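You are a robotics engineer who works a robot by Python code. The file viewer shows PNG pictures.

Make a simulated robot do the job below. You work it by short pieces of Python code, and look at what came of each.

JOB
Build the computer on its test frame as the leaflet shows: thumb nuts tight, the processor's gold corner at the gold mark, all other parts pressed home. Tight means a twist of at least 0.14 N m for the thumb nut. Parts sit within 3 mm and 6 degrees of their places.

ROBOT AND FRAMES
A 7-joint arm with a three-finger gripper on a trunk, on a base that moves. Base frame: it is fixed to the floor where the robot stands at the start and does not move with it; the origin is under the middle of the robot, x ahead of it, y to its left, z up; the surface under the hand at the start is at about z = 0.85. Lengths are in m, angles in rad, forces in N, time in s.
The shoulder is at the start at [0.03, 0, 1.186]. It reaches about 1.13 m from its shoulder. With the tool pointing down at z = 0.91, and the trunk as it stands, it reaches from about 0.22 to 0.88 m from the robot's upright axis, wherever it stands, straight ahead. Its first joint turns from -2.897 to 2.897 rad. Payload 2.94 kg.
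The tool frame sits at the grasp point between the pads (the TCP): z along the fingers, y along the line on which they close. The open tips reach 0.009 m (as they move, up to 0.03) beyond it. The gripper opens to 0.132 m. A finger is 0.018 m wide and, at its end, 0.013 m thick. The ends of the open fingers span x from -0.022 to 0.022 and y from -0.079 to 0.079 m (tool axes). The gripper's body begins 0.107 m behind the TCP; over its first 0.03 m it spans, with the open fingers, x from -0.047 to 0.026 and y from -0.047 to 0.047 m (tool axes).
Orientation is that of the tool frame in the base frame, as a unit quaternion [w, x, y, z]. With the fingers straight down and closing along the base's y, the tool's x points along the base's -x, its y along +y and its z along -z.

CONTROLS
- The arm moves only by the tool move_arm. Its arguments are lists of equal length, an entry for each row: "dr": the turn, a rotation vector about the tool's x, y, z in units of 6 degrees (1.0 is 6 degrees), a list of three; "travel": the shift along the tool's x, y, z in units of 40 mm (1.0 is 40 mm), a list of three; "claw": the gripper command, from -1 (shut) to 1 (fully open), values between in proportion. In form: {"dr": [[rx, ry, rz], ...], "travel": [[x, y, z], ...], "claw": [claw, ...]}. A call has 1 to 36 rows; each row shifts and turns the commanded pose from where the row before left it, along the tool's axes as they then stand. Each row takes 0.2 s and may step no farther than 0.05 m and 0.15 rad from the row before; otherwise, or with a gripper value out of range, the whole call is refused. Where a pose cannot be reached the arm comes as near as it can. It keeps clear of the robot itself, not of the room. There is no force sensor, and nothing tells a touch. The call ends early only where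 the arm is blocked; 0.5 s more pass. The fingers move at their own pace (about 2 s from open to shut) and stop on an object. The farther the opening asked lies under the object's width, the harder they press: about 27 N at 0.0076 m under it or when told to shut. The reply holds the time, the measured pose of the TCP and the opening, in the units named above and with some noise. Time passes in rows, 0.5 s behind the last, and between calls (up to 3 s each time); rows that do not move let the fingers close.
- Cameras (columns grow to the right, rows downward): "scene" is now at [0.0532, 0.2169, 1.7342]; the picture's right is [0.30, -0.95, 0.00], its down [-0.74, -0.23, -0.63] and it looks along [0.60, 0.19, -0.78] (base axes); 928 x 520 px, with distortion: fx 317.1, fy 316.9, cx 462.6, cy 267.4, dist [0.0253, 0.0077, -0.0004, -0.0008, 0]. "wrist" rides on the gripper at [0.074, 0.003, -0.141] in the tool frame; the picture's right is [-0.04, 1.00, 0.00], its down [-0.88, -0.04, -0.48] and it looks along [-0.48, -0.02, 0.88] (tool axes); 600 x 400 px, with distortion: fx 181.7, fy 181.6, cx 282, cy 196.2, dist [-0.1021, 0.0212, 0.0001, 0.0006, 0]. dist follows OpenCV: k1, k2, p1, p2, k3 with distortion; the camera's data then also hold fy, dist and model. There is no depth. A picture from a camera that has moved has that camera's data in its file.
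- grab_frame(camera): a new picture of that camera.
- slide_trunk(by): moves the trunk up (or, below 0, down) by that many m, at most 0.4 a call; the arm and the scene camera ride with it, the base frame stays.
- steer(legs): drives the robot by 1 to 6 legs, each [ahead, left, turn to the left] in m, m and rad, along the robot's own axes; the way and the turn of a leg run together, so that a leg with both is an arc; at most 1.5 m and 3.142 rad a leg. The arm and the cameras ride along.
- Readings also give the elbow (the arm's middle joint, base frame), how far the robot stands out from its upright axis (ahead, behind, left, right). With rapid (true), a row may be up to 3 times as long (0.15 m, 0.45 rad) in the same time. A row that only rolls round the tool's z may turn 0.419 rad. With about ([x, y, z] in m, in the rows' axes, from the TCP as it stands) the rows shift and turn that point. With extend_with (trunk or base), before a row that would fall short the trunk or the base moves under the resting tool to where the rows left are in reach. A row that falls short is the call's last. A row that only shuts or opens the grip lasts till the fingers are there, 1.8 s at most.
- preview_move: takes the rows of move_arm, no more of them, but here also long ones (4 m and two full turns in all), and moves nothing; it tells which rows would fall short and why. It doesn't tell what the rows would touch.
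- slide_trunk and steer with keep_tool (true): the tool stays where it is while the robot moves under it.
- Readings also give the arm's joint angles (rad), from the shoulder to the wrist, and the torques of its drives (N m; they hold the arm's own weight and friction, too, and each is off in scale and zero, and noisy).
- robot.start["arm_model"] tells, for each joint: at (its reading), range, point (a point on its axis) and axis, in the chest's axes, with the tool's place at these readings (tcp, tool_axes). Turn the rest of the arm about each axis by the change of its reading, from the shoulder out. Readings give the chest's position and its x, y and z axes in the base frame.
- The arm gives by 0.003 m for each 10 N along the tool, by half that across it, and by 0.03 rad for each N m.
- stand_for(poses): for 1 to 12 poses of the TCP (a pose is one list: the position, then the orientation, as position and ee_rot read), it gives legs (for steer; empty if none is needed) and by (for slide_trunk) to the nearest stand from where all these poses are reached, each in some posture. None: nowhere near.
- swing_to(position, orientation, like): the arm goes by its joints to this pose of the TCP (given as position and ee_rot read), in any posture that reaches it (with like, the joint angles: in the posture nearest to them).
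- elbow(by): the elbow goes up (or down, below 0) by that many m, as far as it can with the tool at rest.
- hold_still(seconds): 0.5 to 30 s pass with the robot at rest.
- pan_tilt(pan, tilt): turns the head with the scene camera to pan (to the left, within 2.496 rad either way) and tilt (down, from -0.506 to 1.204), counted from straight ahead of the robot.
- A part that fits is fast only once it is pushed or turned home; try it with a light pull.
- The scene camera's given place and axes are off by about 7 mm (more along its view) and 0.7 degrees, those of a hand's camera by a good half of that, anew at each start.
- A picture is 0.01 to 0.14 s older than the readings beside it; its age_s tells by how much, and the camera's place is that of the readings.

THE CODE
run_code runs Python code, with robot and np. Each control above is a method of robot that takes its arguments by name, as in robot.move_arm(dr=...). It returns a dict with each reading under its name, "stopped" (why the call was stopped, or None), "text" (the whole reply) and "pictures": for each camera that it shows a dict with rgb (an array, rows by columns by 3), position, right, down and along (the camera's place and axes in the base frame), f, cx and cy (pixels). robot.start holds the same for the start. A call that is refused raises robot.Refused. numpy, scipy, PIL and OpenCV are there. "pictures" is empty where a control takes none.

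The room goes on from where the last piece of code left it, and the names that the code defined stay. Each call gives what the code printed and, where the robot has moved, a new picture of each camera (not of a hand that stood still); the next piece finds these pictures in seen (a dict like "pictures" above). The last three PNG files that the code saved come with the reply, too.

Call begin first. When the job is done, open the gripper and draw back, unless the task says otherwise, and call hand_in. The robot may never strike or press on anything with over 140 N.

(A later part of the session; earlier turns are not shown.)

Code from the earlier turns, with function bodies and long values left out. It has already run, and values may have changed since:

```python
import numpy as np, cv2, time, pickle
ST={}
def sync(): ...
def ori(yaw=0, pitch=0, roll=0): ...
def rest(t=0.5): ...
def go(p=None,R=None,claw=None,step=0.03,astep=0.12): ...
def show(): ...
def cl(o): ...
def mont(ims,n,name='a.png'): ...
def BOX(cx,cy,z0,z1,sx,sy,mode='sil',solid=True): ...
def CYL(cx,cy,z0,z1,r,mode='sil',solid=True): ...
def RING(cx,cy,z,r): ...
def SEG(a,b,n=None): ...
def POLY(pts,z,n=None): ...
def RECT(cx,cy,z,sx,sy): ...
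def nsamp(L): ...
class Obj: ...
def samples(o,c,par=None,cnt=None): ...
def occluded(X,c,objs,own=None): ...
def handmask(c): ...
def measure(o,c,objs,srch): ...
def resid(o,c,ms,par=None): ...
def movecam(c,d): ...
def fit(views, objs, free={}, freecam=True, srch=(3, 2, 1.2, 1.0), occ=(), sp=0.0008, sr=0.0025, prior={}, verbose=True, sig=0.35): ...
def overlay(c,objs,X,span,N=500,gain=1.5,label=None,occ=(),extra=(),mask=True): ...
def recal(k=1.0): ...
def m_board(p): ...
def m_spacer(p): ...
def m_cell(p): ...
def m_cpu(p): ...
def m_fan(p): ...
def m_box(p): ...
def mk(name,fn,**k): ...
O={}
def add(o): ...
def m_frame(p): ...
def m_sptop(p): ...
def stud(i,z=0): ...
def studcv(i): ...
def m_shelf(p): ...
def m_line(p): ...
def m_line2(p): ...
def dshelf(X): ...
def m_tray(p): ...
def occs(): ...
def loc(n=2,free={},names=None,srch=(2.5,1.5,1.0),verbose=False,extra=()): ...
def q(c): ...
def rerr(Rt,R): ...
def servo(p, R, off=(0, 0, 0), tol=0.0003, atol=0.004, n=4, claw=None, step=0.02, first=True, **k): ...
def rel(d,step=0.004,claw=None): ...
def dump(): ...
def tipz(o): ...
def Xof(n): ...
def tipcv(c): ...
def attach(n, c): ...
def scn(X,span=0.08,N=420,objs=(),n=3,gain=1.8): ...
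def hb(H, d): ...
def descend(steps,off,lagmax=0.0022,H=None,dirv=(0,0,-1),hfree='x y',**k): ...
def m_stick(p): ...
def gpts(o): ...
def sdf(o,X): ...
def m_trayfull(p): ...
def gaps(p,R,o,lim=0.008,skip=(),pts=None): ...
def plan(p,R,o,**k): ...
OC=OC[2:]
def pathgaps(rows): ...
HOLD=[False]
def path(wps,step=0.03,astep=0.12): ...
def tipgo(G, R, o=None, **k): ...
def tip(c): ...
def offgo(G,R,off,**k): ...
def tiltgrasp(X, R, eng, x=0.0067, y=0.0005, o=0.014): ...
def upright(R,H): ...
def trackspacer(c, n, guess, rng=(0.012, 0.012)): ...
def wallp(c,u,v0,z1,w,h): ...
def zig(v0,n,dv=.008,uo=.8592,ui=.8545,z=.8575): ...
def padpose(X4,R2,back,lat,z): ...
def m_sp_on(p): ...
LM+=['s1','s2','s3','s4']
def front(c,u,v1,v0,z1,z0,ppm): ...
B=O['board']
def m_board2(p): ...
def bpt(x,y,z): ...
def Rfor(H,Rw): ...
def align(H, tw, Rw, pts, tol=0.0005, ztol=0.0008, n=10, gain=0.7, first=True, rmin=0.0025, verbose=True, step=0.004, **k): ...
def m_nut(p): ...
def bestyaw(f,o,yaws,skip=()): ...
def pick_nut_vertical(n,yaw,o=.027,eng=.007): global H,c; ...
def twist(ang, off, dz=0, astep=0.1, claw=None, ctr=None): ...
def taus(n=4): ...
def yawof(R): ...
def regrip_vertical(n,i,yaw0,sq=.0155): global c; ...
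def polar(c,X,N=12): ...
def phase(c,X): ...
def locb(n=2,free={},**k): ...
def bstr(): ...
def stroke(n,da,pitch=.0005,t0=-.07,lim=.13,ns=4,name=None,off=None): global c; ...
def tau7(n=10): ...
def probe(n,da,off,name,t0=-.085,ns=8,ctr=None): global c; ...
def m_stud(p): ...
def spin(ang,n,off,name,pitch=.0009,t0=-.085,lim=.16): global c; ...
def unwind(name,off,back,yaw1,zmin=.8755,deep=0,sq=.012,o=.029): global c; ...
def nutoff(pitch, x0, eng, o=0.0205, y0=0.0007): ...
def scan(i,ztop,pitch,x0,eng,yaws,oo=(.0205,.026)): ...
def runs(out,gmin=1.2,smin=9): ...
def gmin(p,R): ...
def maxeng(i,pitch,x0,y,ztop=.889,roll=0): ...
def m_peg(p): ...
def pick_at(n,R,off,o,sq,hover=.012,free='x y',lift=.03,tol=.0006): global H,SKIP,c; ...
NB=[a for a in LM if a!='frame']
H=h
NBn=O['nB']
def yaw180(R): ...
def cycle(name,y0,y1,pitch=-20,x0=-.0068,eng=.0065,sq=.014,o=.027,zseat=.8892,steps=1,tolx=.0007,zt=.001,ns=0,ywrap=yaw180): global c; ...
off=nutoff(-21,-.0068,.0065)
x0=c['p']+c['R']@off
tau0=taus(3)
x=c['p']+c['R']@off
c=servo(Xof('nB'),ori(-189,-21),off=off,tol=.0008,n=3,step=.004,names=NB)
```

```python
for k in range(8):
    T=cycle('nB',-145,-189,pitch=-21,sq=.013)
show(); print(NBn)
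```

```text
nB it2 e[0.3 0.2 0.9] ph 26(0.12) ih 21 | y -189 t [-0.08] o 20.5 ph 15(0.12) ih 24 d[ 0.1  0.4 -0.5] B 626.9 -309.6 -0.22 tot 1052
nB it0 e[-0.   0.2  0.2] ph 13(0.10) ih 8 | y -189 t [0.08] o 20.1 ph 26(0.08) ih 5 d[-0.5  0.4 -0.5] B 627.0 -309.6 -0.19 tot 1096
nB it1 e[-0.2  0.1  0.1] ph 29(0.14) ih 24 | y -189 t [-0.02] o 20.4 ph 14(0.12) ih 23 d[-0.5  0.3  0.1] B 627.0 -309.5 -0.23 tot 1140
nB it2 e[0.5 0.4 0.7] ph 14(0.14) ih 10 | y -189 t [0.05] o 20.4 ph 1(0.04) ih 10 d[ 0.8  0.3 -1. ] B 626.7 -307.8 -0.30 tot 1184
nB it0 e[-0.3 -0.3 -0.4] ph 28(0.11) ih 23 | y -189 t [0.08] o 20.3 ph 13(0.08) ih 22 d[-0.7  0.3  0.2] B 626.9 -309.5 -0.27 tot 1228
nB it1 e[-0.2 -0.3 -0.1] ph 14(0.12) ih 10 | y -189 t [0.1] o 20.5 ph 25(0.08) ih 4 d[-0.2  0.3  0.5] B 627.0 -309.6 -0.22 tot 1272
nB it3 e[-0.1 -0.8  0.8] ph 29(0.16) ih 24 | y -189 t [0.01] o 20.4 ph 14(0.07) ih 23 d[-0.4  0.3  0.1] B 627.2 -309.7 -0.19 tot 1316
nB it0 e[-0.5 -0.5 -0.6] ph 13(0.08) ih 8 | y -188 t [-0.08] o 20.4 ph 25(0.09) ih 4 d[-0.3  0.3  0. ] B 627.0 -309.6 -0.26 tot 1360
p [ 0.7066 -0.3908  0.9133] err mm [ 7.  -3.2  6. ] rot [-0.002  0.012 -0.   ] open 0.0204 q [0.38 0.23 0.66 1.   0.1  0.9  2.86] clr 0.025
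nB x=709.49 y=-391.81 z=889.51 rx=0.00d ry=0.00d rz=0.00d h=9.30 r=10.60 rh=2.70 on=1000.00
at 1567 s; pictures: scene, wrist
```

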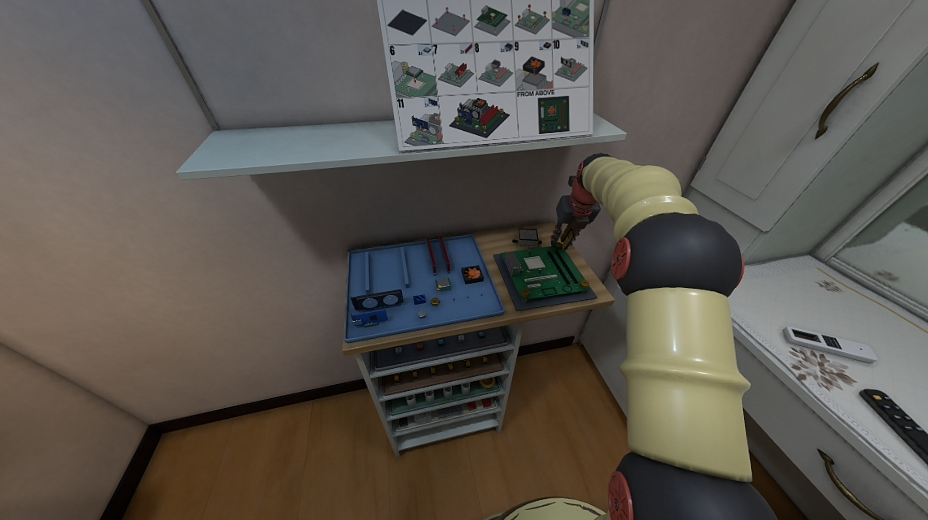

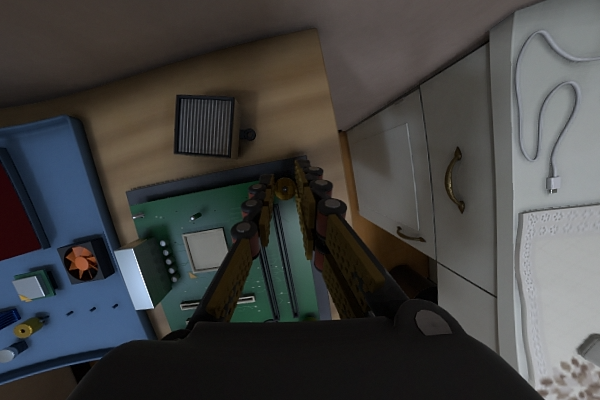

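```python
src=open('lib27.py').read().replace("    twist(y0-ywrap(rv(-ST['ba'])@ST['cR']),off,astep=.14)","    if np.linalg.norm(err()[0])>.003 or np.linalg.norm(err()[1])>.015: sync(); ST['ba']=np.zeros(3)\n    twist(y0-ywrap(rv(-ST['ba'])@ST['cR']),off,astep=.14)").replace("TURN={}\n","")
open('lib27.py','w').write(src); exec(src)
for k in range(3):
    T=cycle('nB',-149,-189,pitch=-20.5,sq=0.0,eng=.007,steps=4,ns=1)
show()
```

```text
nB it1 e[ 0.2 -0.1 -0.3] ph 28(0.08) ih 27 | y -159 t [-0.02 -0.06] o 20.8 ph 14(0.08) ih 23 d[0.7 0.1 0.3]
       y -169 t [ 0.12 -0.08] o 20.8 ph 9(0.07) ih 27 d[0.6 0.2 0.4]
       y -179 t [0.04 0.08] o 20.4 ph 23(0.12) ih 22 d[0.7 0.4 0.2]
       y -189 t [0.01 0.12] o 20.4 ph 13(0.12) ih 22 d[0.6 0.4 0.4]
       B 627.0 -309.7 -0.28 tot 1400
nB it2 e[0.  0.  0.2] ph 17(0.08) ih 17 | y -159 t [0.12 0.04] o 21.4 ph 7(0.03) ih 16 d[ 0.   0.1 -0.2]
       y -169 t [0.04 0.08] o 21.4 ph 14(0.04) ih 3 d[-0.1  0.2 -0. ]
       y -179 t [0.06 0.15] o 21.4 ph 3(0.05) ih 1 d[ 0.   0.4 -0.2]
       y -189 t [-0.02  0.04] o 21.4 ph 1(0.08) ih 10 d[-0.1  0.3  0.2]
       B 627.0 -309.7 -0.25 tot 1440
nB it0 e[-0.2 -0.1  0.3] ph 5(0.09) ih 4 | y -159 t [0.02 0.12] o 21.4 ph 19(0.15) ih 28 d[ 0.  -0.   0.4]
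       y -169 t [0.04 0.12] o 21.4 ph 13(0.10) ih 2 d[-0.   0.4  0.6]
       y -179 t [0.05 0.14] o 21.4 ph 5(0.15) ih 4 d[-0.1  0.4  0.6]
       y -188 t [0.12 0.12] o 21.4 ph 28(0.11) ih 6 d[-0.3  0.4  0.8]
       B 627.1 -309.7 -0.24 tot 1480
p [ 0.7053 -0.3915  0.9141] err mm [ 0.3 -2.4  0.6] rot [-0.001  0.004  0.006] open 0.0214 q [0.38 0.23 0.66 1.   0.1  0.9  2.85] clr 0.026
at 1594 s; pictures: scene, wrist
```

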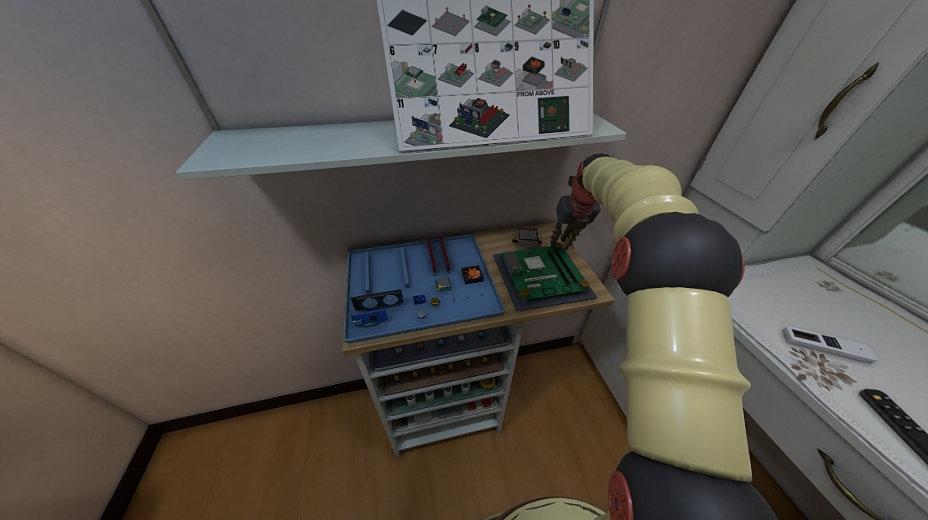

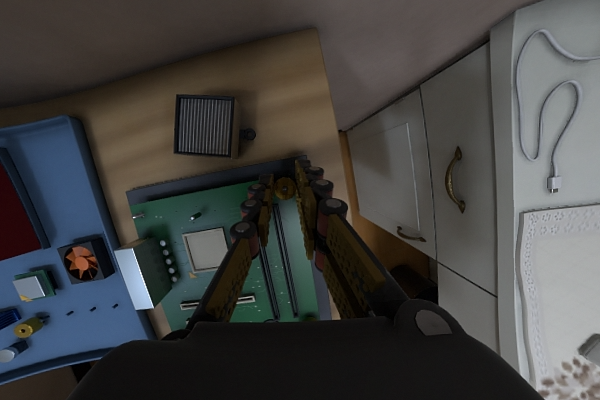

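```python
T=cycle('nB',-150,-189,pitch=-20.5,sq=0.0,eng=.0073,steps=6,ns=2)
```

```text
nB it1 e[ 0.  -0.2  0. ] ph 25(0.11) ih 25 | y -156 t [0.16 0.08 0.14] o 21.9 ph 22(0.11) ih 28 d[-0.3  0.2  0.1]
       y -163 t [0.08 0.18 0.16] o 21.9 ph 18(0.12) ih 1 d[ 0.   0.2 -0.3]
       y -169 t [-0.26 -0.15 -0.1 ] o 21.6 ph 22(0.09) ih 11 d[0.4 0.4 0.1]
       y -176 t [-0.12  0.04 -0.03] o 20.9 ph 20(0.06) ih 16 d[1.1 0.6 0.1]
       y -182 t [ 0.14  0.11 -0.12] o 20.3 ph 21(0.11) ih 23 d[0.4 0.2 0. ]
       y -188 t [0.23 0.04 0.08] o 20.3 ph 13(0.14) ih 21 d[0.4 0.4 0.2]
       B 627.1 -309.7 -0.25 tot 1519
at 1608 s; pictures: scene, wrist
```

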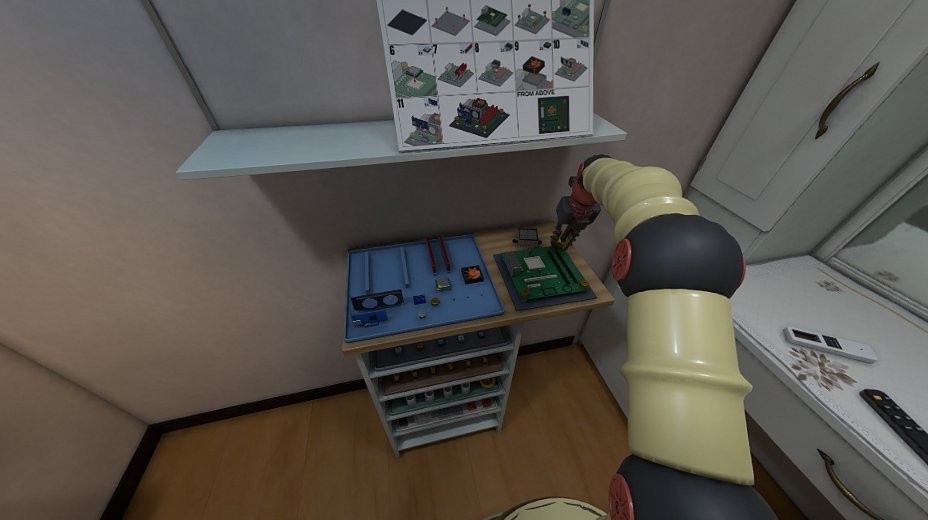

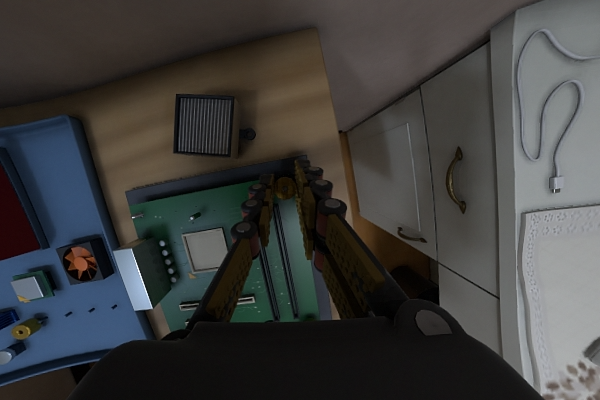

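```python
for p_ in (-20.5,-21.5):
  for y in (-138,-141,-144,-147,-150):
    print(p_,y,[ (round(gmin(Xof('nB')-ori(y,p_)@nutoff(p_,x0,e),ori(y,p_)),1)) for x0 in (-.0068,-.006) for e in (.0065,.007,.0075)], maxeng(3,p_,-.0068,y,ztop=.8892))
print(NBn)
```

```text
-20.5 -138 [np.float64(0.8), np.float64(0.3), np.float64(-0.2), np.float64(0.5), np.float64(0.0), np.float64(-0.5)] (6, np.float64(10.053775174529031))
-20.5 -141 [np.float64(0.8), np.float64(0.3), np.float64(-0.2), np.float64(0.5), np.float64(0.0), np.float64(-0.5)] (6, np.float64(12.342750279202932))
-20.5 -144 [np.float64(0.9), np.float64(0.6), np.float64(0.4), np.float64(0.5), np.float64(0.1), np.float64(-0.2)] (6, np.float64(14.557297585068136))
-20.5 -147 [np.float64(1.5), np.float64(1.3), np.float64(1.2), np.float64(1.0), np.float64(0.7), np.float64(0.6)] (9, np.float64(17.971943555818257))
-20.5 -150 [np.float64(2.4), np.float64(2.2), np.float64(2.1), np.float64(1.7), np.float64(1.5), np.float64(1.5)] (9, np.float64(19.915546413094425))
-21.5 -138 [np.float64(0.8), np.float64(0.3), np.float64(-0.2), np.float64(0.5), np.float64(-0.0), np.float64(-0.5)] (6, np.float64(13.908697271013848))
-21.5 -141 [np.float64(0.8), np.float64(0.3), np.float64(-0.2), np.float64(0.5), np.float64(-0.0), np.float64(-0.5)] (6, np.float64(16.368004014442903))
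-21.5 -144 [np.float64(0.9), np.float64(0.6), np.float64(0.4), np.float64(0.5), np.float64(0.1), np.float64(-0.2)] (6, np.float64(18.740470991783734))
-21.5 -147 [np.float64(1.5), np.float64(1.3), np.float64(1.2), np.float64(1.0), np.float64(0.7), np.float64(0.6)] (9, np.float64(22.26926945210171))
-21.5 -150 [np.float64(2.4), np.float64(2.2), np.float64(2.1), np.float64(1.7), np.float64(1.5), np.float64(1.5)] (9, np.float64(24.34671159759981))
nB x=709.55 y=-391.92 z=889.19 rx=0.00d ry=0.00d rz=0.00d h=9.30 r=10.60 rh=2.70 on=1000.00
at 1608 s; pictures: none, as the robot has not moved
```

```python
T=cycle('nB',-142,-167,pitch=-21,sq=0.0,eng=.0066,x0=-.007,o=.026,steps=5,ns=2,tolx=.0006,zt=.0007)
```

```text
nB it1 e[ 0.3  0.2 -0. ] ph 15(0.12) ih 7 | y -147 t [0.18 0.06 0.04] o 20.4 ph 20(0.04) ih 17 d[-0.1  0.1  0. ]
       y -152 t [0.12 0.1  0.05] o 20.4 ph 24(0.02) ih 26 d[-0.1  0.3  0. ]
       y -157 t [0.08 0.11 0.08] o 20.4 ph 15(0.05) ih 22 d[-0.2  0.2  0.1]
       y -162 t [0.2  0.14 0.12] o 20.4 ph 16(0.04) ih 28 d[-0.1  0.2  0.1]
       y -167 t [ 0.03 -0.    0.08] o 20.4 ph 16(0.11) ih 3 d[-0.3  0.2  0.3]
       B 626.3 -309.4 -0.60 tot 1544
at 1620 s; pictures: scene, wrist
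```

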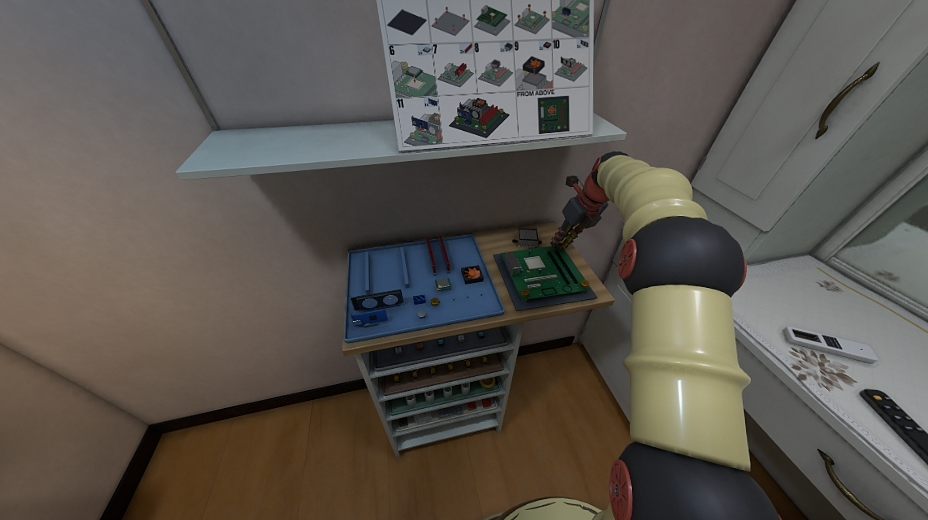

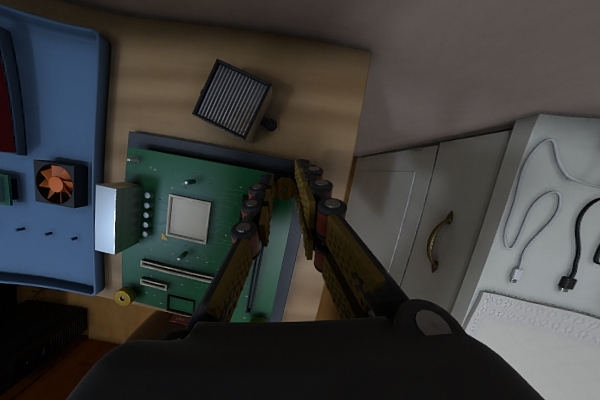

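```python
off=nutoff(-21,-.007,.0066)
def mph(name,n=8):
    global c
    c=locb(n,free={name:'x y'}); p,a=phase(c,Xof(name)); return round(p%30,1),round(a,2)
print(mph('nB'))
for k in range(3):
    twist(-5,off,astep=.1); t=[ST['tau'][6]+.085]+list(tau7(3)+.085); print(np.round(t,2),ST['open'],mph('nB',4),round(yaw180(c['R']),1),bstr())
c1=c
go(claw=cl(.034)); HOLD[0]=False; print(mph('nB'),tau7(10).mean())
mont([overlay(v,[NBn],Xof('nB'),.05,N=500,extra=tipcv(v),gain=2.5) for v in (c1,c)],2)
```

```text
(np.float64(16.6), np.float64(0.06))
[ 0.12  0.12  0.15 -0.06] 0.0204 (np.float64(17.7), np.float64(0.04)) -172.0 B 626.4 -309.3 -0.57
[-0.    0.08 -0.   -0.04] 0.0204 (np.float64(14.7), np.float64(0.15)) -177.0 B 626.5 -309.4 -0.59
[0.16 0.23 0.12 0.11] 0.0204 (np.float64(8.8), np.float64(0.14)) -181.9 B 627.0 -309.8 -0.35
(np.float64(7.3), np.float64(0.1)) -0.08299999999999999
at 1632 s; pictures: scene, wrist, a.png
```

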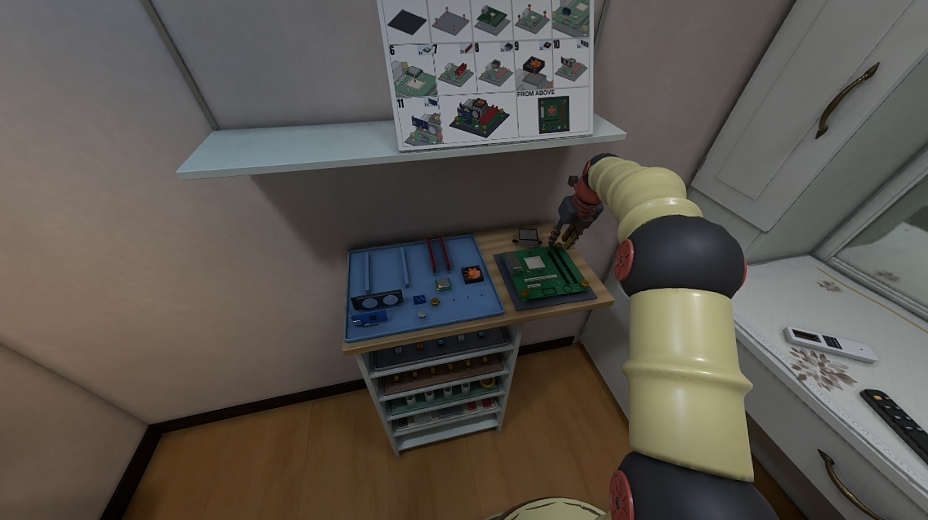

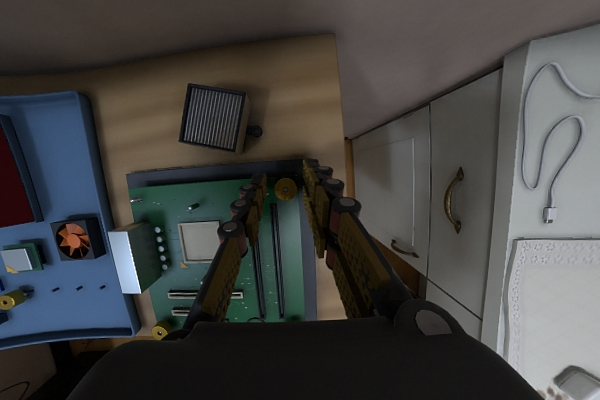

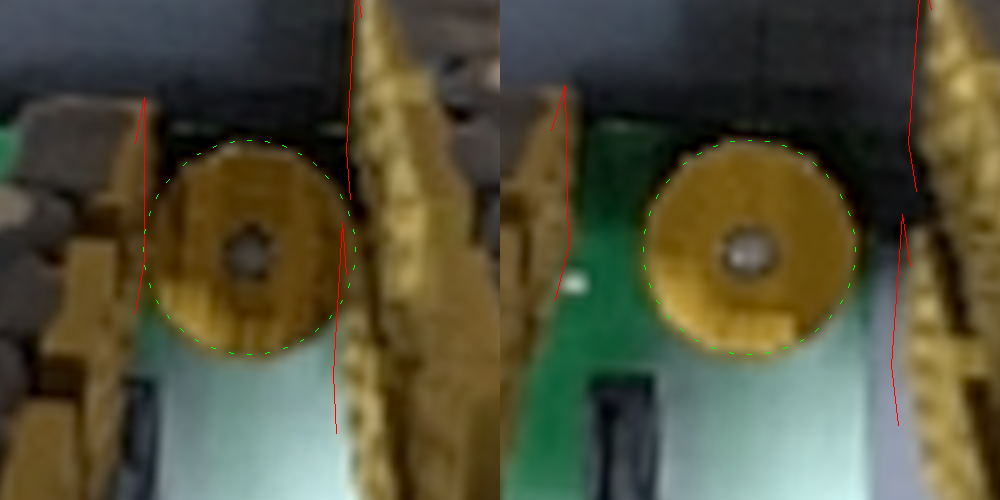

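```python
for y in (-148,-152,-156,-160,-164,-168,-172):
    print(y,[round(gmin(Xof('nB')-ori(y,-19.5)@nutoff(-19.5,-.0075,e),ori(y,-19.5)),1) for e in (.008,.009,.010,.011)],maxeng(3,-19.5,-.0075,y,ztop=.8892))
```

```text
-148 [np.float64(2.1), np.float64(1.2), np.float64(0.6), np.float64(0.0)] (9, np.float64(13.583898389177923))
-152 [np.float64(2.0), np.float64(1.1), np.float64(0.3), np.float64(0.0)] (9, np.float64(15.876187627495597))
-156 [np.float64(1.5), np.float64(1.0), np.float64(0.0), np.float64(-0.1)] (9, np.float64(17.92019133021355))
-160 [np.float64(1.1), np.float64(0.5), np.float64(0.0), np.float64(-0.5)] (8, np.float64(19.679738238809154))
-164 [np.float64(1.0), np.float64(0.0), np.float64(-0.2), np.float64(-1.0)] (8, np.float64(21.126587079280277))
-168 [np.float64(1.0), np.float64(0.0), np.float64(-1.0), np.float64(-1.0)] (8, np.float64(22.239238181576248))
-172 [np.float64(0.8), np.float64(0.0), np.float64(-1.0), np.float64(-1.0)] (8, np.float64(23.002093556884677))
at 1632 s; pictures: none, as the robot has not moved
```

```python
go(claw=cl(.027))
offgo(Xof('nB'),ori(-156,-19.5),nutoff(-19.5,-.0075,.007),step=.004,astep=.1)
T=cycle('nB',-149,-169,pitch=-19.5,sq=0.0,eng=.0086,x0=-.0075,o=.026,steps=5,ns=2,tolx=.0006,zt=.0005)
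go(claw=cl(.032)); HOLD[0]=False; print(mph('nB'))
```

```text
nB it3 e[ 0.1 -0.1 -0.6] ph 5(0.08) ih 4 | y -153 t [ 0.24  0.08 -0.  ] o 21.7 ph 30(0.12) ih 2 d[-0.4  0.2  0.6]
       y -157 t [0.2  0.1  0.02] o 22.1 ph 3(0.09) ih 10 d[0.1 0.2 0.5]
       y -160 t [0.15 0.2  0.16] o 22.1 ph 1(0.08) ih 12 d[-0.7  0.2  0.5]
       y -165 t [-0.06  0.06  0.01] o 22.1 ph 11(0.10) ih 26 d[-0.2  0.3  0.2]
       y -169 t [-0.    0.24  0.01] o 21.8 ph 6(0.14) ih 25 d[-0.3  0.3  0.3]
       B 626.3 -309.6 -0.56 tot 1564
(np.float64(5.6), np.float64(0.14))
at 1646 s; pictures: scene, wrist
```

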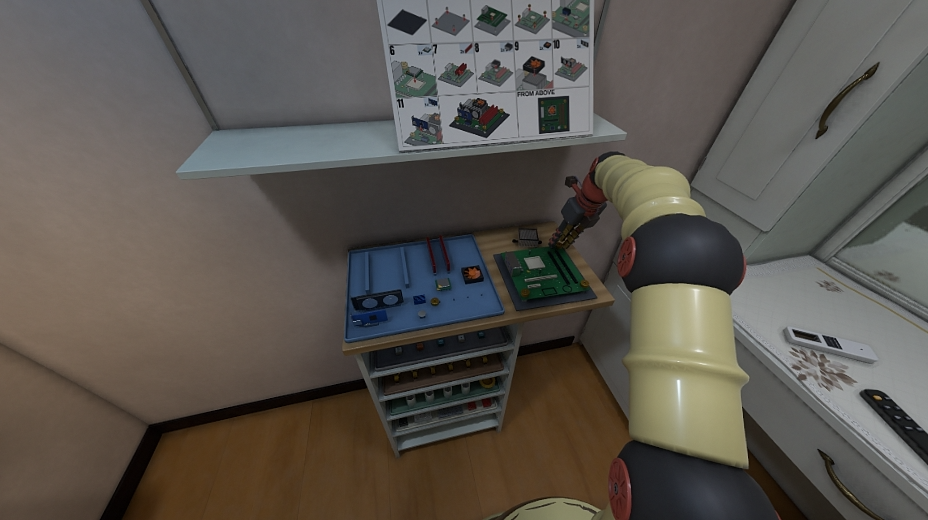

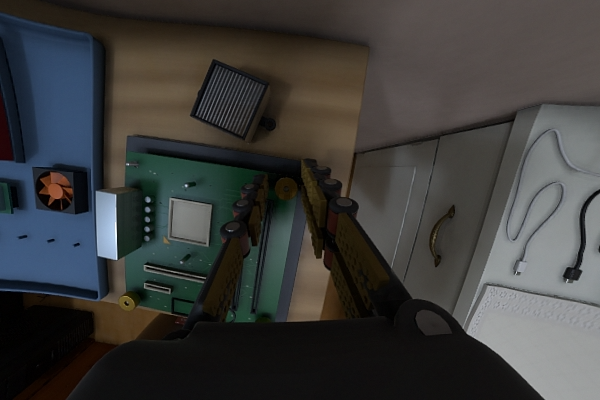

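```python
TT=[]
for k in range(4):
    TT+=cycle('nB',-148,-160,pitch=-19.5,sq=0.0,eng=.0086,x0=-.0075,o=.026,steps=3,ns=1,tolx=.0006,zt=.0006)
go(claw=cl(.032)); HOLD[0]=False; print(mph('nB')); TT=np.array(TT).reshape(-1,3); print(TT.mean(0),TT.mean())
```

```text
nB it2 e[ 0.4 -0.3  0.4] ph 4(0.11) ih 2 | y -152 t [0.18 0.11] o 21.4 ph 30(0.10) ih 1 d[ 0.2  0.3 -0.4]
       y -156 t [0.14 0.18] o 22.1 ph 2(0.09) ih 8 d[ 0.2  0.1 -0.1]
       y -160 t [0.06 0.02] o 22.1 ph 13(0.03) ih 23 d[-0.2  0.2 -0.4]
       B 626.5 -309.4 -0.51 tot 1576
nB it2 e[ 0.2 -0.2  0.2] ph 5(0.08) ih 3 | y -151 t [0.18 0.08] o 21.4 ph 29(0.19) ih 0 d[ 0.4  0.2 -0.3]
       y -156 t [0.16 0.06] o 21.5 ph 0(0.12) ih 6 d[-0.2  0.3 -0.2]
       y -159 t [0.08 0.14] o 21.5 ph 26(0.14) ih 5 d[-0.8  0.3 -0.1]
       B 626.6 -309.2 -0.51 tot 1588
nB it0 e[ 0.3 -0.4 -0.5] ph 29(0.12) ih 27 | y -152 t [0.15 0.14] o 20.6 ph 27(0.14) ih 29 d[-0.4  0.4  0.3]
       y -156 t [0.14 0.28] o 20.6 ph 21(0.20) ih 27 d[-0.5  0.2  0.5]
       y -160 t [0.29 0.2 ] o 20.6 ph 17(0.18) ih 27 d[-0.5  0.2  0.5]
       B 626.5 -309.4 -0.53 tot 1600
nB it1 e[ 0.5 -0.3 -0.4] ph 18(0.12) ih 16 | y -152 t [0.01 0.02] o 20.4 ph 12(0.06) ih 14 d[0.5 0.3 0.3]
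       y -156 t [0.08 0.2 ] o 20.4 ph 16(0.16) ih 22 d[0.3 0.2 0.4]
       y -160 t [0.16 0.16] o 20.4 ph 16(0.17) ih 27 d[ 0.6 -0.   0.6]
       B 626.4 -309.4 -0.58 tot 1612
(np.float64(16.0), np.float64(0.15))
[0.125  0.125  0.1475] 0.1325
at 1674 s; pictures: scene, wrist
```

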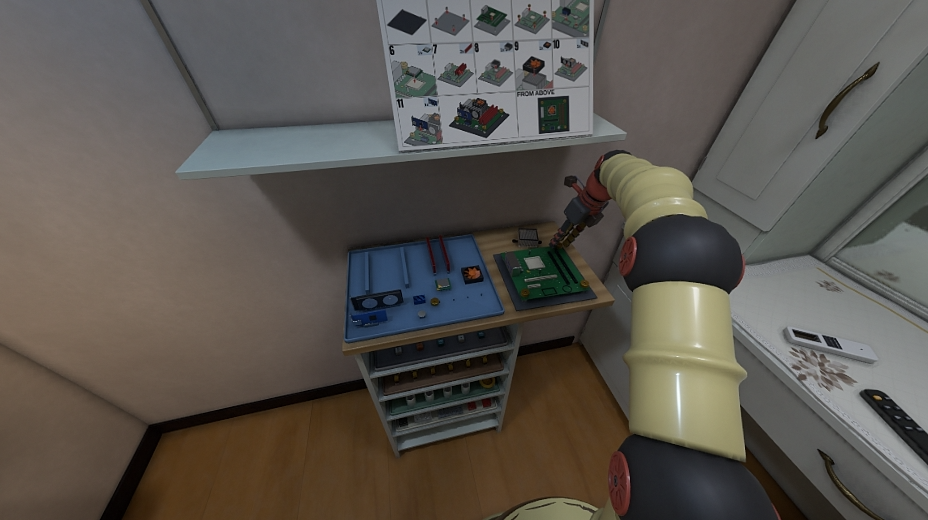

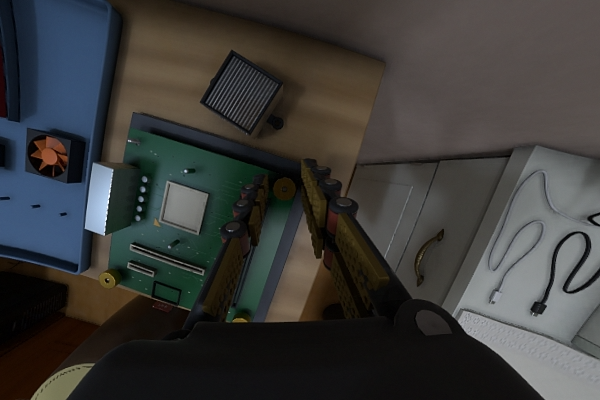

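```python
T=cycle('nB',-155,-175,pitch=-19.5,sq=0.0,eng=.008,x0=-.0075,o=.026,steps=5,ns=2,tolx=.0006,zt=.0006)
go(claw=cl(.032)); HOLD[0]=False; print(mph('nB'))
```

```text
nB it2 e[0.3 0.3 0.5] ph 14(0.12) ih 19 | y -159 t [0.22 0.28 0.16] o 20.5 ph 17(0.15) ih 26 d[ 0.2  0.2 -0.1]
       y -163 t [0.12 0.2  0.08] o 20.9 ph 12(0.17) ih 25 d[-0.3  0.1 -0.1]
       y -167 t [0.18 0.18 0.11] o 20.9 ph 11(0.16) ih 28 d[-0.2  0.3 -0.5]
       y -171 t [0.18 0.24 0.11] o 20.9 ph 9(0.18) ih 0 d[-0.5  0.2 -0.7]
       y -175 t [0.2  0.15 0.15] o 21.1 ph 9(0.12) ih 3 d[-0.8  0.4 -0.7]
       B 626.6 -309.4 -0.54 tot 1632
(np.float64(5.4), np.float64(0.16))
at 1686 s; pictures: scene, wrist
```

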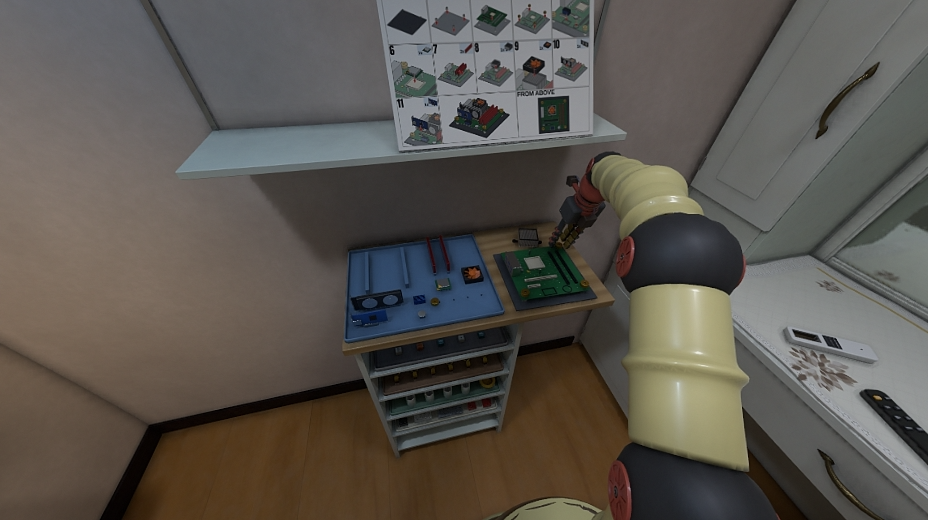

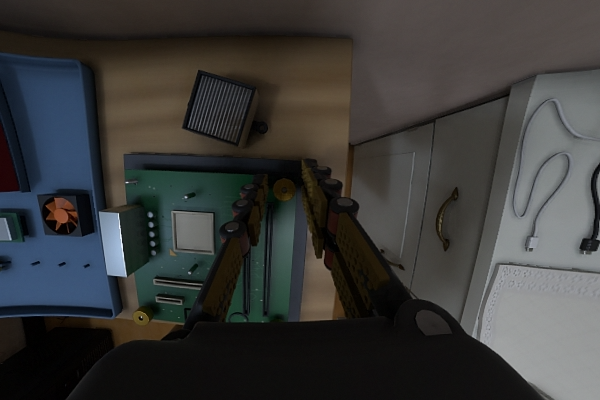

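```python
rel([0,0,.013]); SKIP=set(); sync(); ST['bp']=np.zeros(3); ST['ba']=np.zeros(3)
go(ST['cp']+[-.04,0,.01],step=.015); go(ST['cp']+[-.03,0,.03],step=.02)
LM.append('nB'); dump()
X=Xof('nA'); off=nutoff(-20,-.0068,.0068)
print([(y,g,k) for y,g,k in bestyaw(lambda y:(X-ori(y,-20)@off,ori(y,-20)),.026,range(-170,171,5),skip={'nA','floor'}) if g>1])
go([.60,-.20,.975],ori(-140,-20)); show()
```

```text
[(-120, 1.1, 'peg0'), (-115, 2.0, 'peg0'), (-110, 2.9, 'peg0'), (-105, 2.7, 'chip'), (-100, 2.1, 'chip'), (-95, 1.6, 'chip'), (-90, 1.6, 'chip'), (30, 1.5, 'peg0'), (35, 1.8, 'peg0'), (40, 2.0, 'peg0'), (45, 2.8, 'peg0'), (50, 3.1, 'peg0'), (55, 3.7, 'peg0'), (60, 4.5, 'peg0'), (65, 4.8, 'table'), (70, 4.8, 'table'), (75, 4.8, 'table'), (80, 4.8, 'table'), (85, 4.8, 'table'), (90, 4.8, 'table'), (95, 4.8, 'table'), (100, 4.8, 'table'), (105, 4.8, 'table'), (110, 4.8, 'table'), (115, 4.8, 'table'), (120, 4.8, 'table'), (125, 4.0, 'chip'), (130, 2.5, 'chip')]
p [ 0.6008 -0.199   0.9744] err mm [ 0.8  1.  -0.6] rot [ 0.002 -0.004 -0.008] open 0.0322 q [ 0.23 -0.13  0.74  1.27  0.32  1.06  2.08] clr 0.040
at 1691 s; pictures: scene, wrist
```

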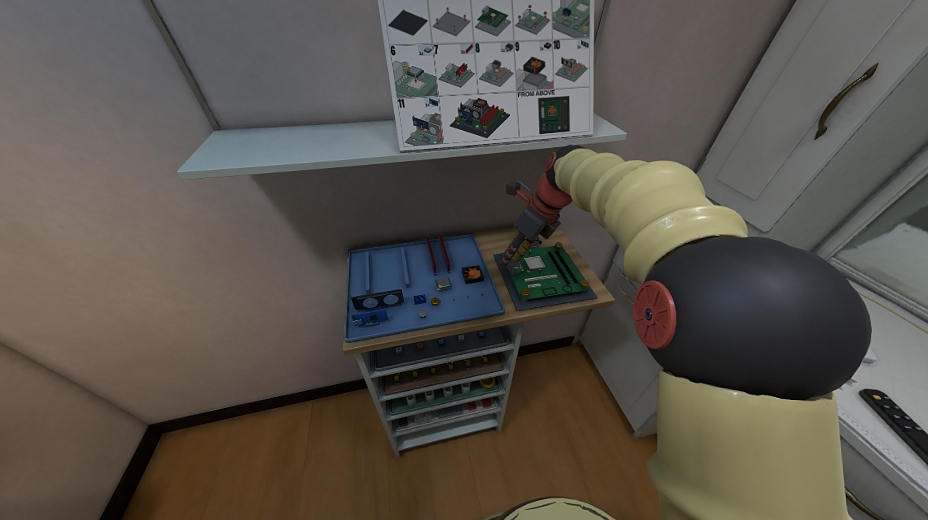

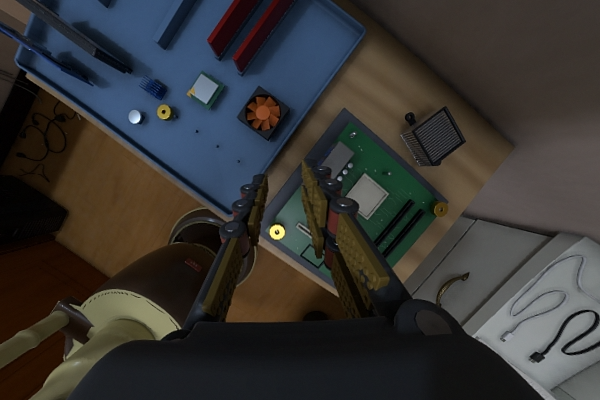

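```python
O['nA'].par['r']=.0106
go([.58,-.05,.96],ori(-108,-20))
pick_at('nA',ori(-108,-20),nutoff(-20,-.0068,.007),.0265,.012,hover=.014)
print(H); show()
mont([overlay(c,[H],H.wpose(c)[0],.05,N=500,extra=tipcv(c))],1)
```

```text
nA x=580.73(0.20) y=4.00(0.21) n 47 med 0.31
  servo [-0.64 -0.71  1.31] [ 1.7 -1.7 -0.8] sd [0.09 0.12 0.25]
nA x=580.93(0.20) y=4.19(0.18) n 47 med 0.20
  servo [0.08 0.22 0.67] [3.1 0.9 0.1] sd [0.1  0.13 0.26]
  servo [-0.05 -0.82 -0.63] [ 1.8 -0.8  0. ] sd [0.08 0.1  0.23]
  servo [0.55 0.01 0.  ] [ 3.  -0.7  0.3] sd [0.08 0.1  0.22]
  servo [-0.46 -0.08 -0.16] [-6.8 -0.1  0.3] sd [0.07 0.09 0.21]
{'floor': 1.7, 'table': 4.5, 'peg0': 4.5, 'nA': 2.4, 'chip': 2.9}
p [0.5813 0.0005 0.8912] err mm [ 2.3  1.  -0.9] rot [-0.004  0.003 -0.001] open 0.0205 q [-0.08 -0.1   0.84  1.29  0.39  1.    1.76] clr 0.084
nA_h x=-4.82 y=0.80 z=23.83 rx=0.00d ry=0.00d rz=0.00d h=9.30 r=10.60 rh=2.72
nA_h x=-4.89(0.16) y=0.98(0.20) n 34 med 0.14
nA_h x=-5.18(0.19) y=1.23(0.22) n 34 med 0.29
nA_h x=-5.18 y=1.23 z=23.83 rx=0.00d ry=0.00d rz=0.00d h=9.30 r=10.60 rh=2.72
p [ 0.5805 -0.      0.9293] err mm [ 1.5  0.5 -0.8] rot [-0.004  0.003 -0.001] open 0.0205 q [-0.08 -0.1   0.79  1.27  0.37  1.07  1.8 ] clr 0.072
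at 1702 s; pictures: scene, wrist, a.png
```

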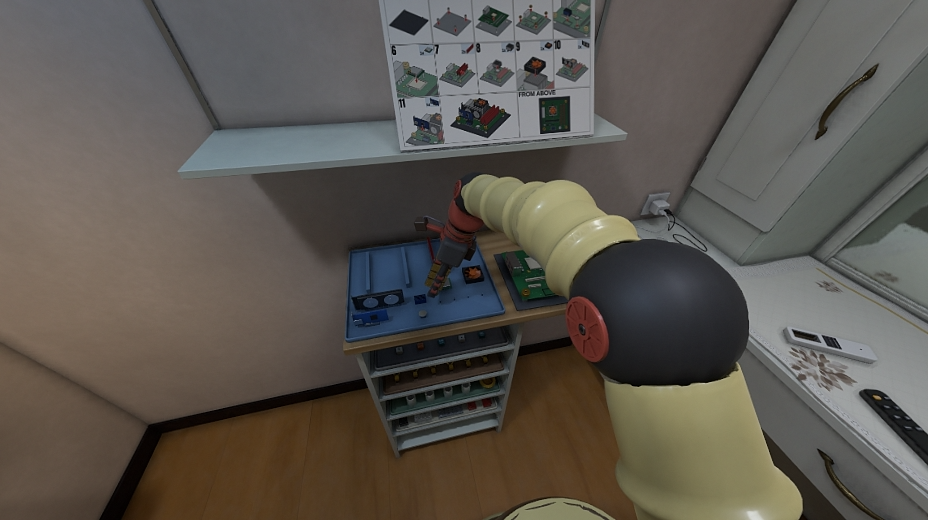

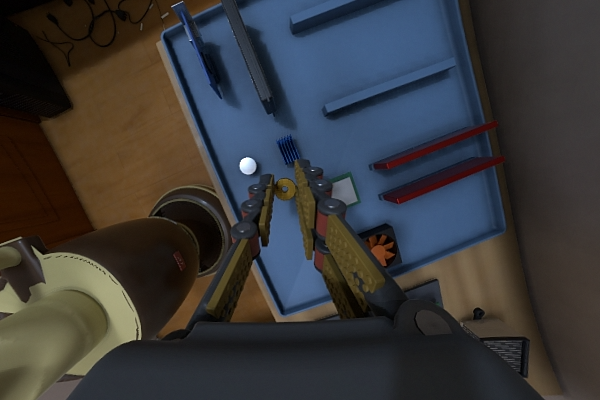

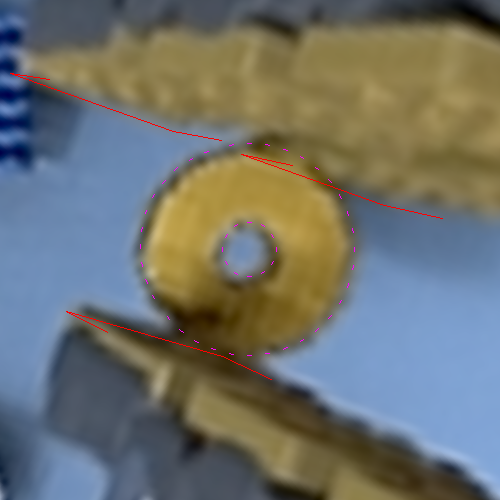

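```python
NB=[a for a in LM if a!='frame']
R=upright(ori(-168,-20),H); off=hb(H,.014)
offgo([.60,-.12,.92],R,off,astep=.14)
offgo([.68,-.175,.90],R,off,step=.02); c1=locb(3); show()
S=stud(2,0); S[2]=.8885
for d in (.04,.02,.01,0): plan(S+[0,d,.004]-R@off,R,.021)
for dz in (0,-.005,-.010): plan(S+[0,0,dz]-R@off,R,.021)
offgo(S+[0,.045,.006],R,off,step=.01); c2=locb(3); show()
fit([c1,c2],[O[k] for k in LM],{'board':'x y rz','frame':'x y rz'},srch=(2,1.2,1),sp=.0007,sr=.0025,occ=OC+[H]); print(stud(2),bpt(.082,.082,0))
mont([overlay(v,[B,H],stud(2,.028),.06,N=500,extra=studcv(2)) for v in (c1,c2)],2)
```

```text
p [ 0.6776 -0.1763  0.9385] err mm [ 1.6 -0.6 -1. ] rot [-0.    -0.004  0.001] open 0.0205 q [0.11 0.   0.73 1.18 0.14 0.89 2.74] clr 0.039
gaps {} shelf 0.012 q [0.12 0.11 0.71 1.09 0.15 0.9  2.74]
gaps {} shelf 0.013 q [0.15 0.12 0.7  1.09 0.16 0.91 2.7 ]
gaps {} shelf 0.013 q [0.16 0.12 0.7  1.08 0.17 0.92 2.68]
gaps {} shelf 0.013 q [0.18 0.13 0.7  1.08 0.17 0.92 2.66]
gaps {} shelf 0.015 q [0.18 0.13 0.7  1.08 0.17 0.91 2.66]
gaps {'frame': 7.4} shelf 0.017 q [0.18 0.13 0.71 1.08 0.17 0.9  2.66]
gaps {'frame': 6.9, 'board': 5.5, 's2': 7.9} shelf 0.020 q [0.18 0.13 0.71 1.09 0.17 0.89 2.66]
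p [ 0.7087 -0.1838  0.9338] err mm [ 2.4 -0.2 -0.2] rot [-0.002 -0.006  0.   ] open 0.0205 q [0.11 0.1  0.7  1.1  0.14 0.9  2.74] clr 0.011
frame x=628.15(0.17) y=-310.14(0.56) rz=-0.26(0.13)d n 49 med 0.15
board x=626.72(0.12) y=-309.50(0.13) rz=-0.36(0.08)d n 317 med 0.16
[ 0.7105 -0.2285  0.8566] [ 0.7092 -0.228   0.8753]
at 1707 s; pictures: scene, wrist, a.png
```

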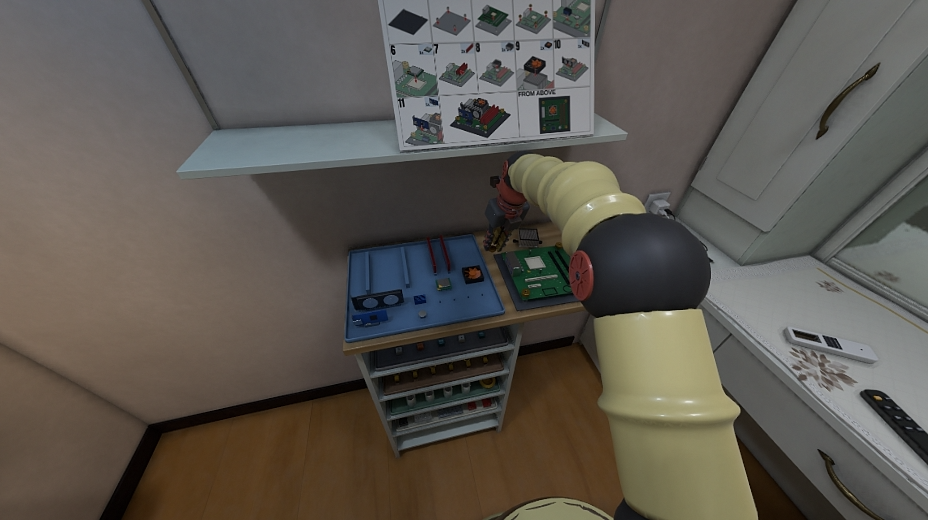

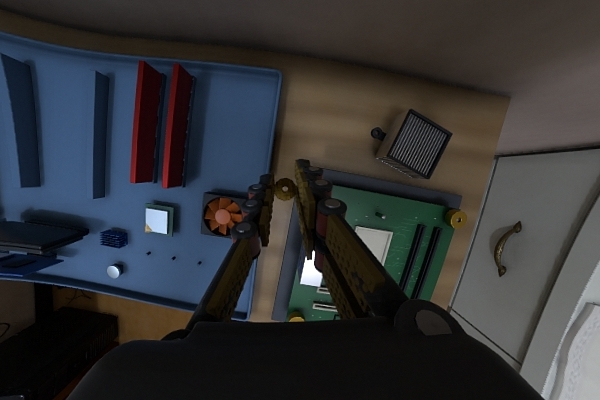

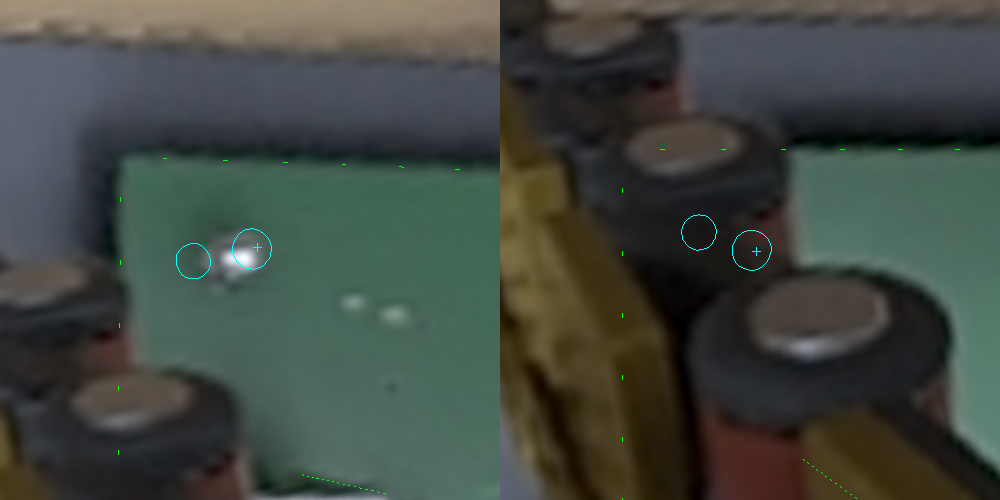

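```python
def fixframe():
    X=bpt(.0008,.0001,0); O['frame'].par.update(x=X[0],y=X[1],rz=B.par['rz'])
fixframe(); print(stud(2))
S=stud(2,0); S[2]=.8908
offgo(S+[0,0,.003],R,off,step=.008)
c=locb(6); h=H.copy(); fit([c],[h],{h.name:'x y'},freecam=False,srch=(2,1.2,1)); H=h; off=hb(H,.014); print(bstr(),q(c))
S=stud(2,0); S[2]=.8908
c=servo(S,R,off=off,tol=.0005,atol=.01,n=5,first=False,names=NB); show()
mont([overlay(c,[B,H],stud(2,.035),.04,N=500,extra=studcv(2),gain=2.2)],1)
```

```text
[ 0.71   -0.2279  0.8566]
nA_h x=-4.96(0.17) y=1.37(0.21) n 36 med 0.22
B 626.9 -309.2 -0.24 cell:39/0.21 cpu:138/0.23 fan:158/0.23 chip:54/0.21 ram1:82/0.09 ram2:82/0.20 board:177/0.20 nC:14/0.52 nB:44/0.28
  servo [-1.03  0.65 -3.27] [ 2.5  5.  -0. ] sd [0.09 0.1  0.1 ]
  servo [-0.1  -0.42 -0.47] [ 3.4  6.8 -0.2] sd [0.09 0.09 0.1 ]
  servo [ 0.29  0.22 -0.66] [ 3.   5.6 -0.3] sd [0.09 0.09 0.09]
  servo [ 0.04 -0.07  0.17] [ 3.1  5.3 -0.2] sd [0.09 0.1  0.09]
p [ 0.708  -0.2283  0.928 ] err mm [ 2.9 -0.2 -1.2] rot [ 0.    -0.004 -0.001] open 0.0205 q [0.18 0.12 0.7  1.1  0.18 0.91 2.66] clr 0.014
at 1711 s; pictures: scene, wrist, a.png
```

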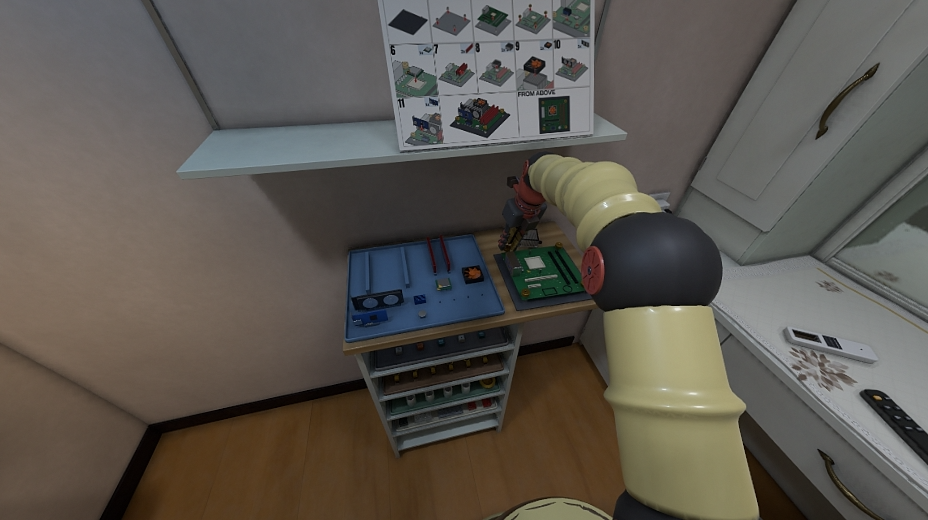

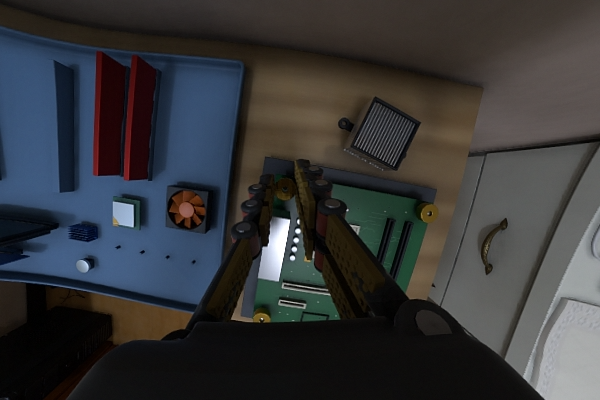

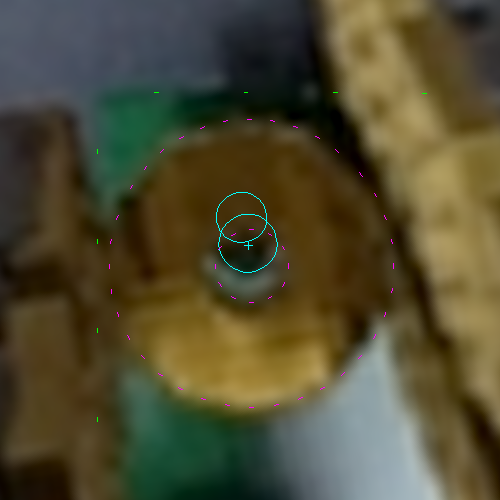

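```python
SKIP={'frame'}
c,ok=descend([.002,.002,.002,.002,.002,.0015,.001,.001,.001],off,lagmax=.0022,H=H,names=NB)
print(ok); show(); print(gaps(c['p'],c['R'],.021))
```

```text
[ 710.29 -226.66  888.97] lag 0.34 dtau [-0.8  0.6 -0.2] o 0.0205 [ 0.04 -0.08]
[ 710.35 -226.27  887.37] lag 0.74 dtau [-0.5  0.4 -0.1] o 0.0205 [ 0.07 -0.12]
[ 710.19 -227.14  885.38] lag 0.75 dtau [-0.7  0.1 -0.2] o 0.0205 [-0.05 -0.25]
[ 710.37 -227.02  883.53] lag 0.90 dtau [ 0.4  0.3 -0.1] o 0.0205 [-0.   -0.23]
[ 709.94 -227.12  882.22] lag 1.59 dtau [ 0.3  1.  -0.1] o 0.0205 [-0.09 -0.15]
[ 710.12 -227.31  879.87] lag 0.74 dtau [1.  1.2 0.3] o 0.0205 [-0.   -0.42]
[ 710.12 -227.6   878.56] lag 0.43 dtau [ 0.3  0.1 -0.6] o 0.0205 [ 0.07 -0.3 ]
[ 710.12 -227.64  878.57] lag 1.44 dtau [ 0.9  0.3 -0.2] o 0.0205 [ 0.1 -0.3]
[ 710.11 -227.6   878.54] lag 2.41 dtau [3.4 2.3 0.4] o 0.0205 [ 0.07 -0.27]
False
p [ 0.7069 -0.2282  0.9168] err mm [ 1.8 -0.1  2.1] rot [-0.002 -0.004  0.001] open 0.0205 q [0.18 0.12 0.7  1.1  0.18 0.89 2.65] clr 0.020
{'frame': 6.8, 'board': 5.5, 's2': 7.4}
at 1715 s; pictures: scene, wrist
```

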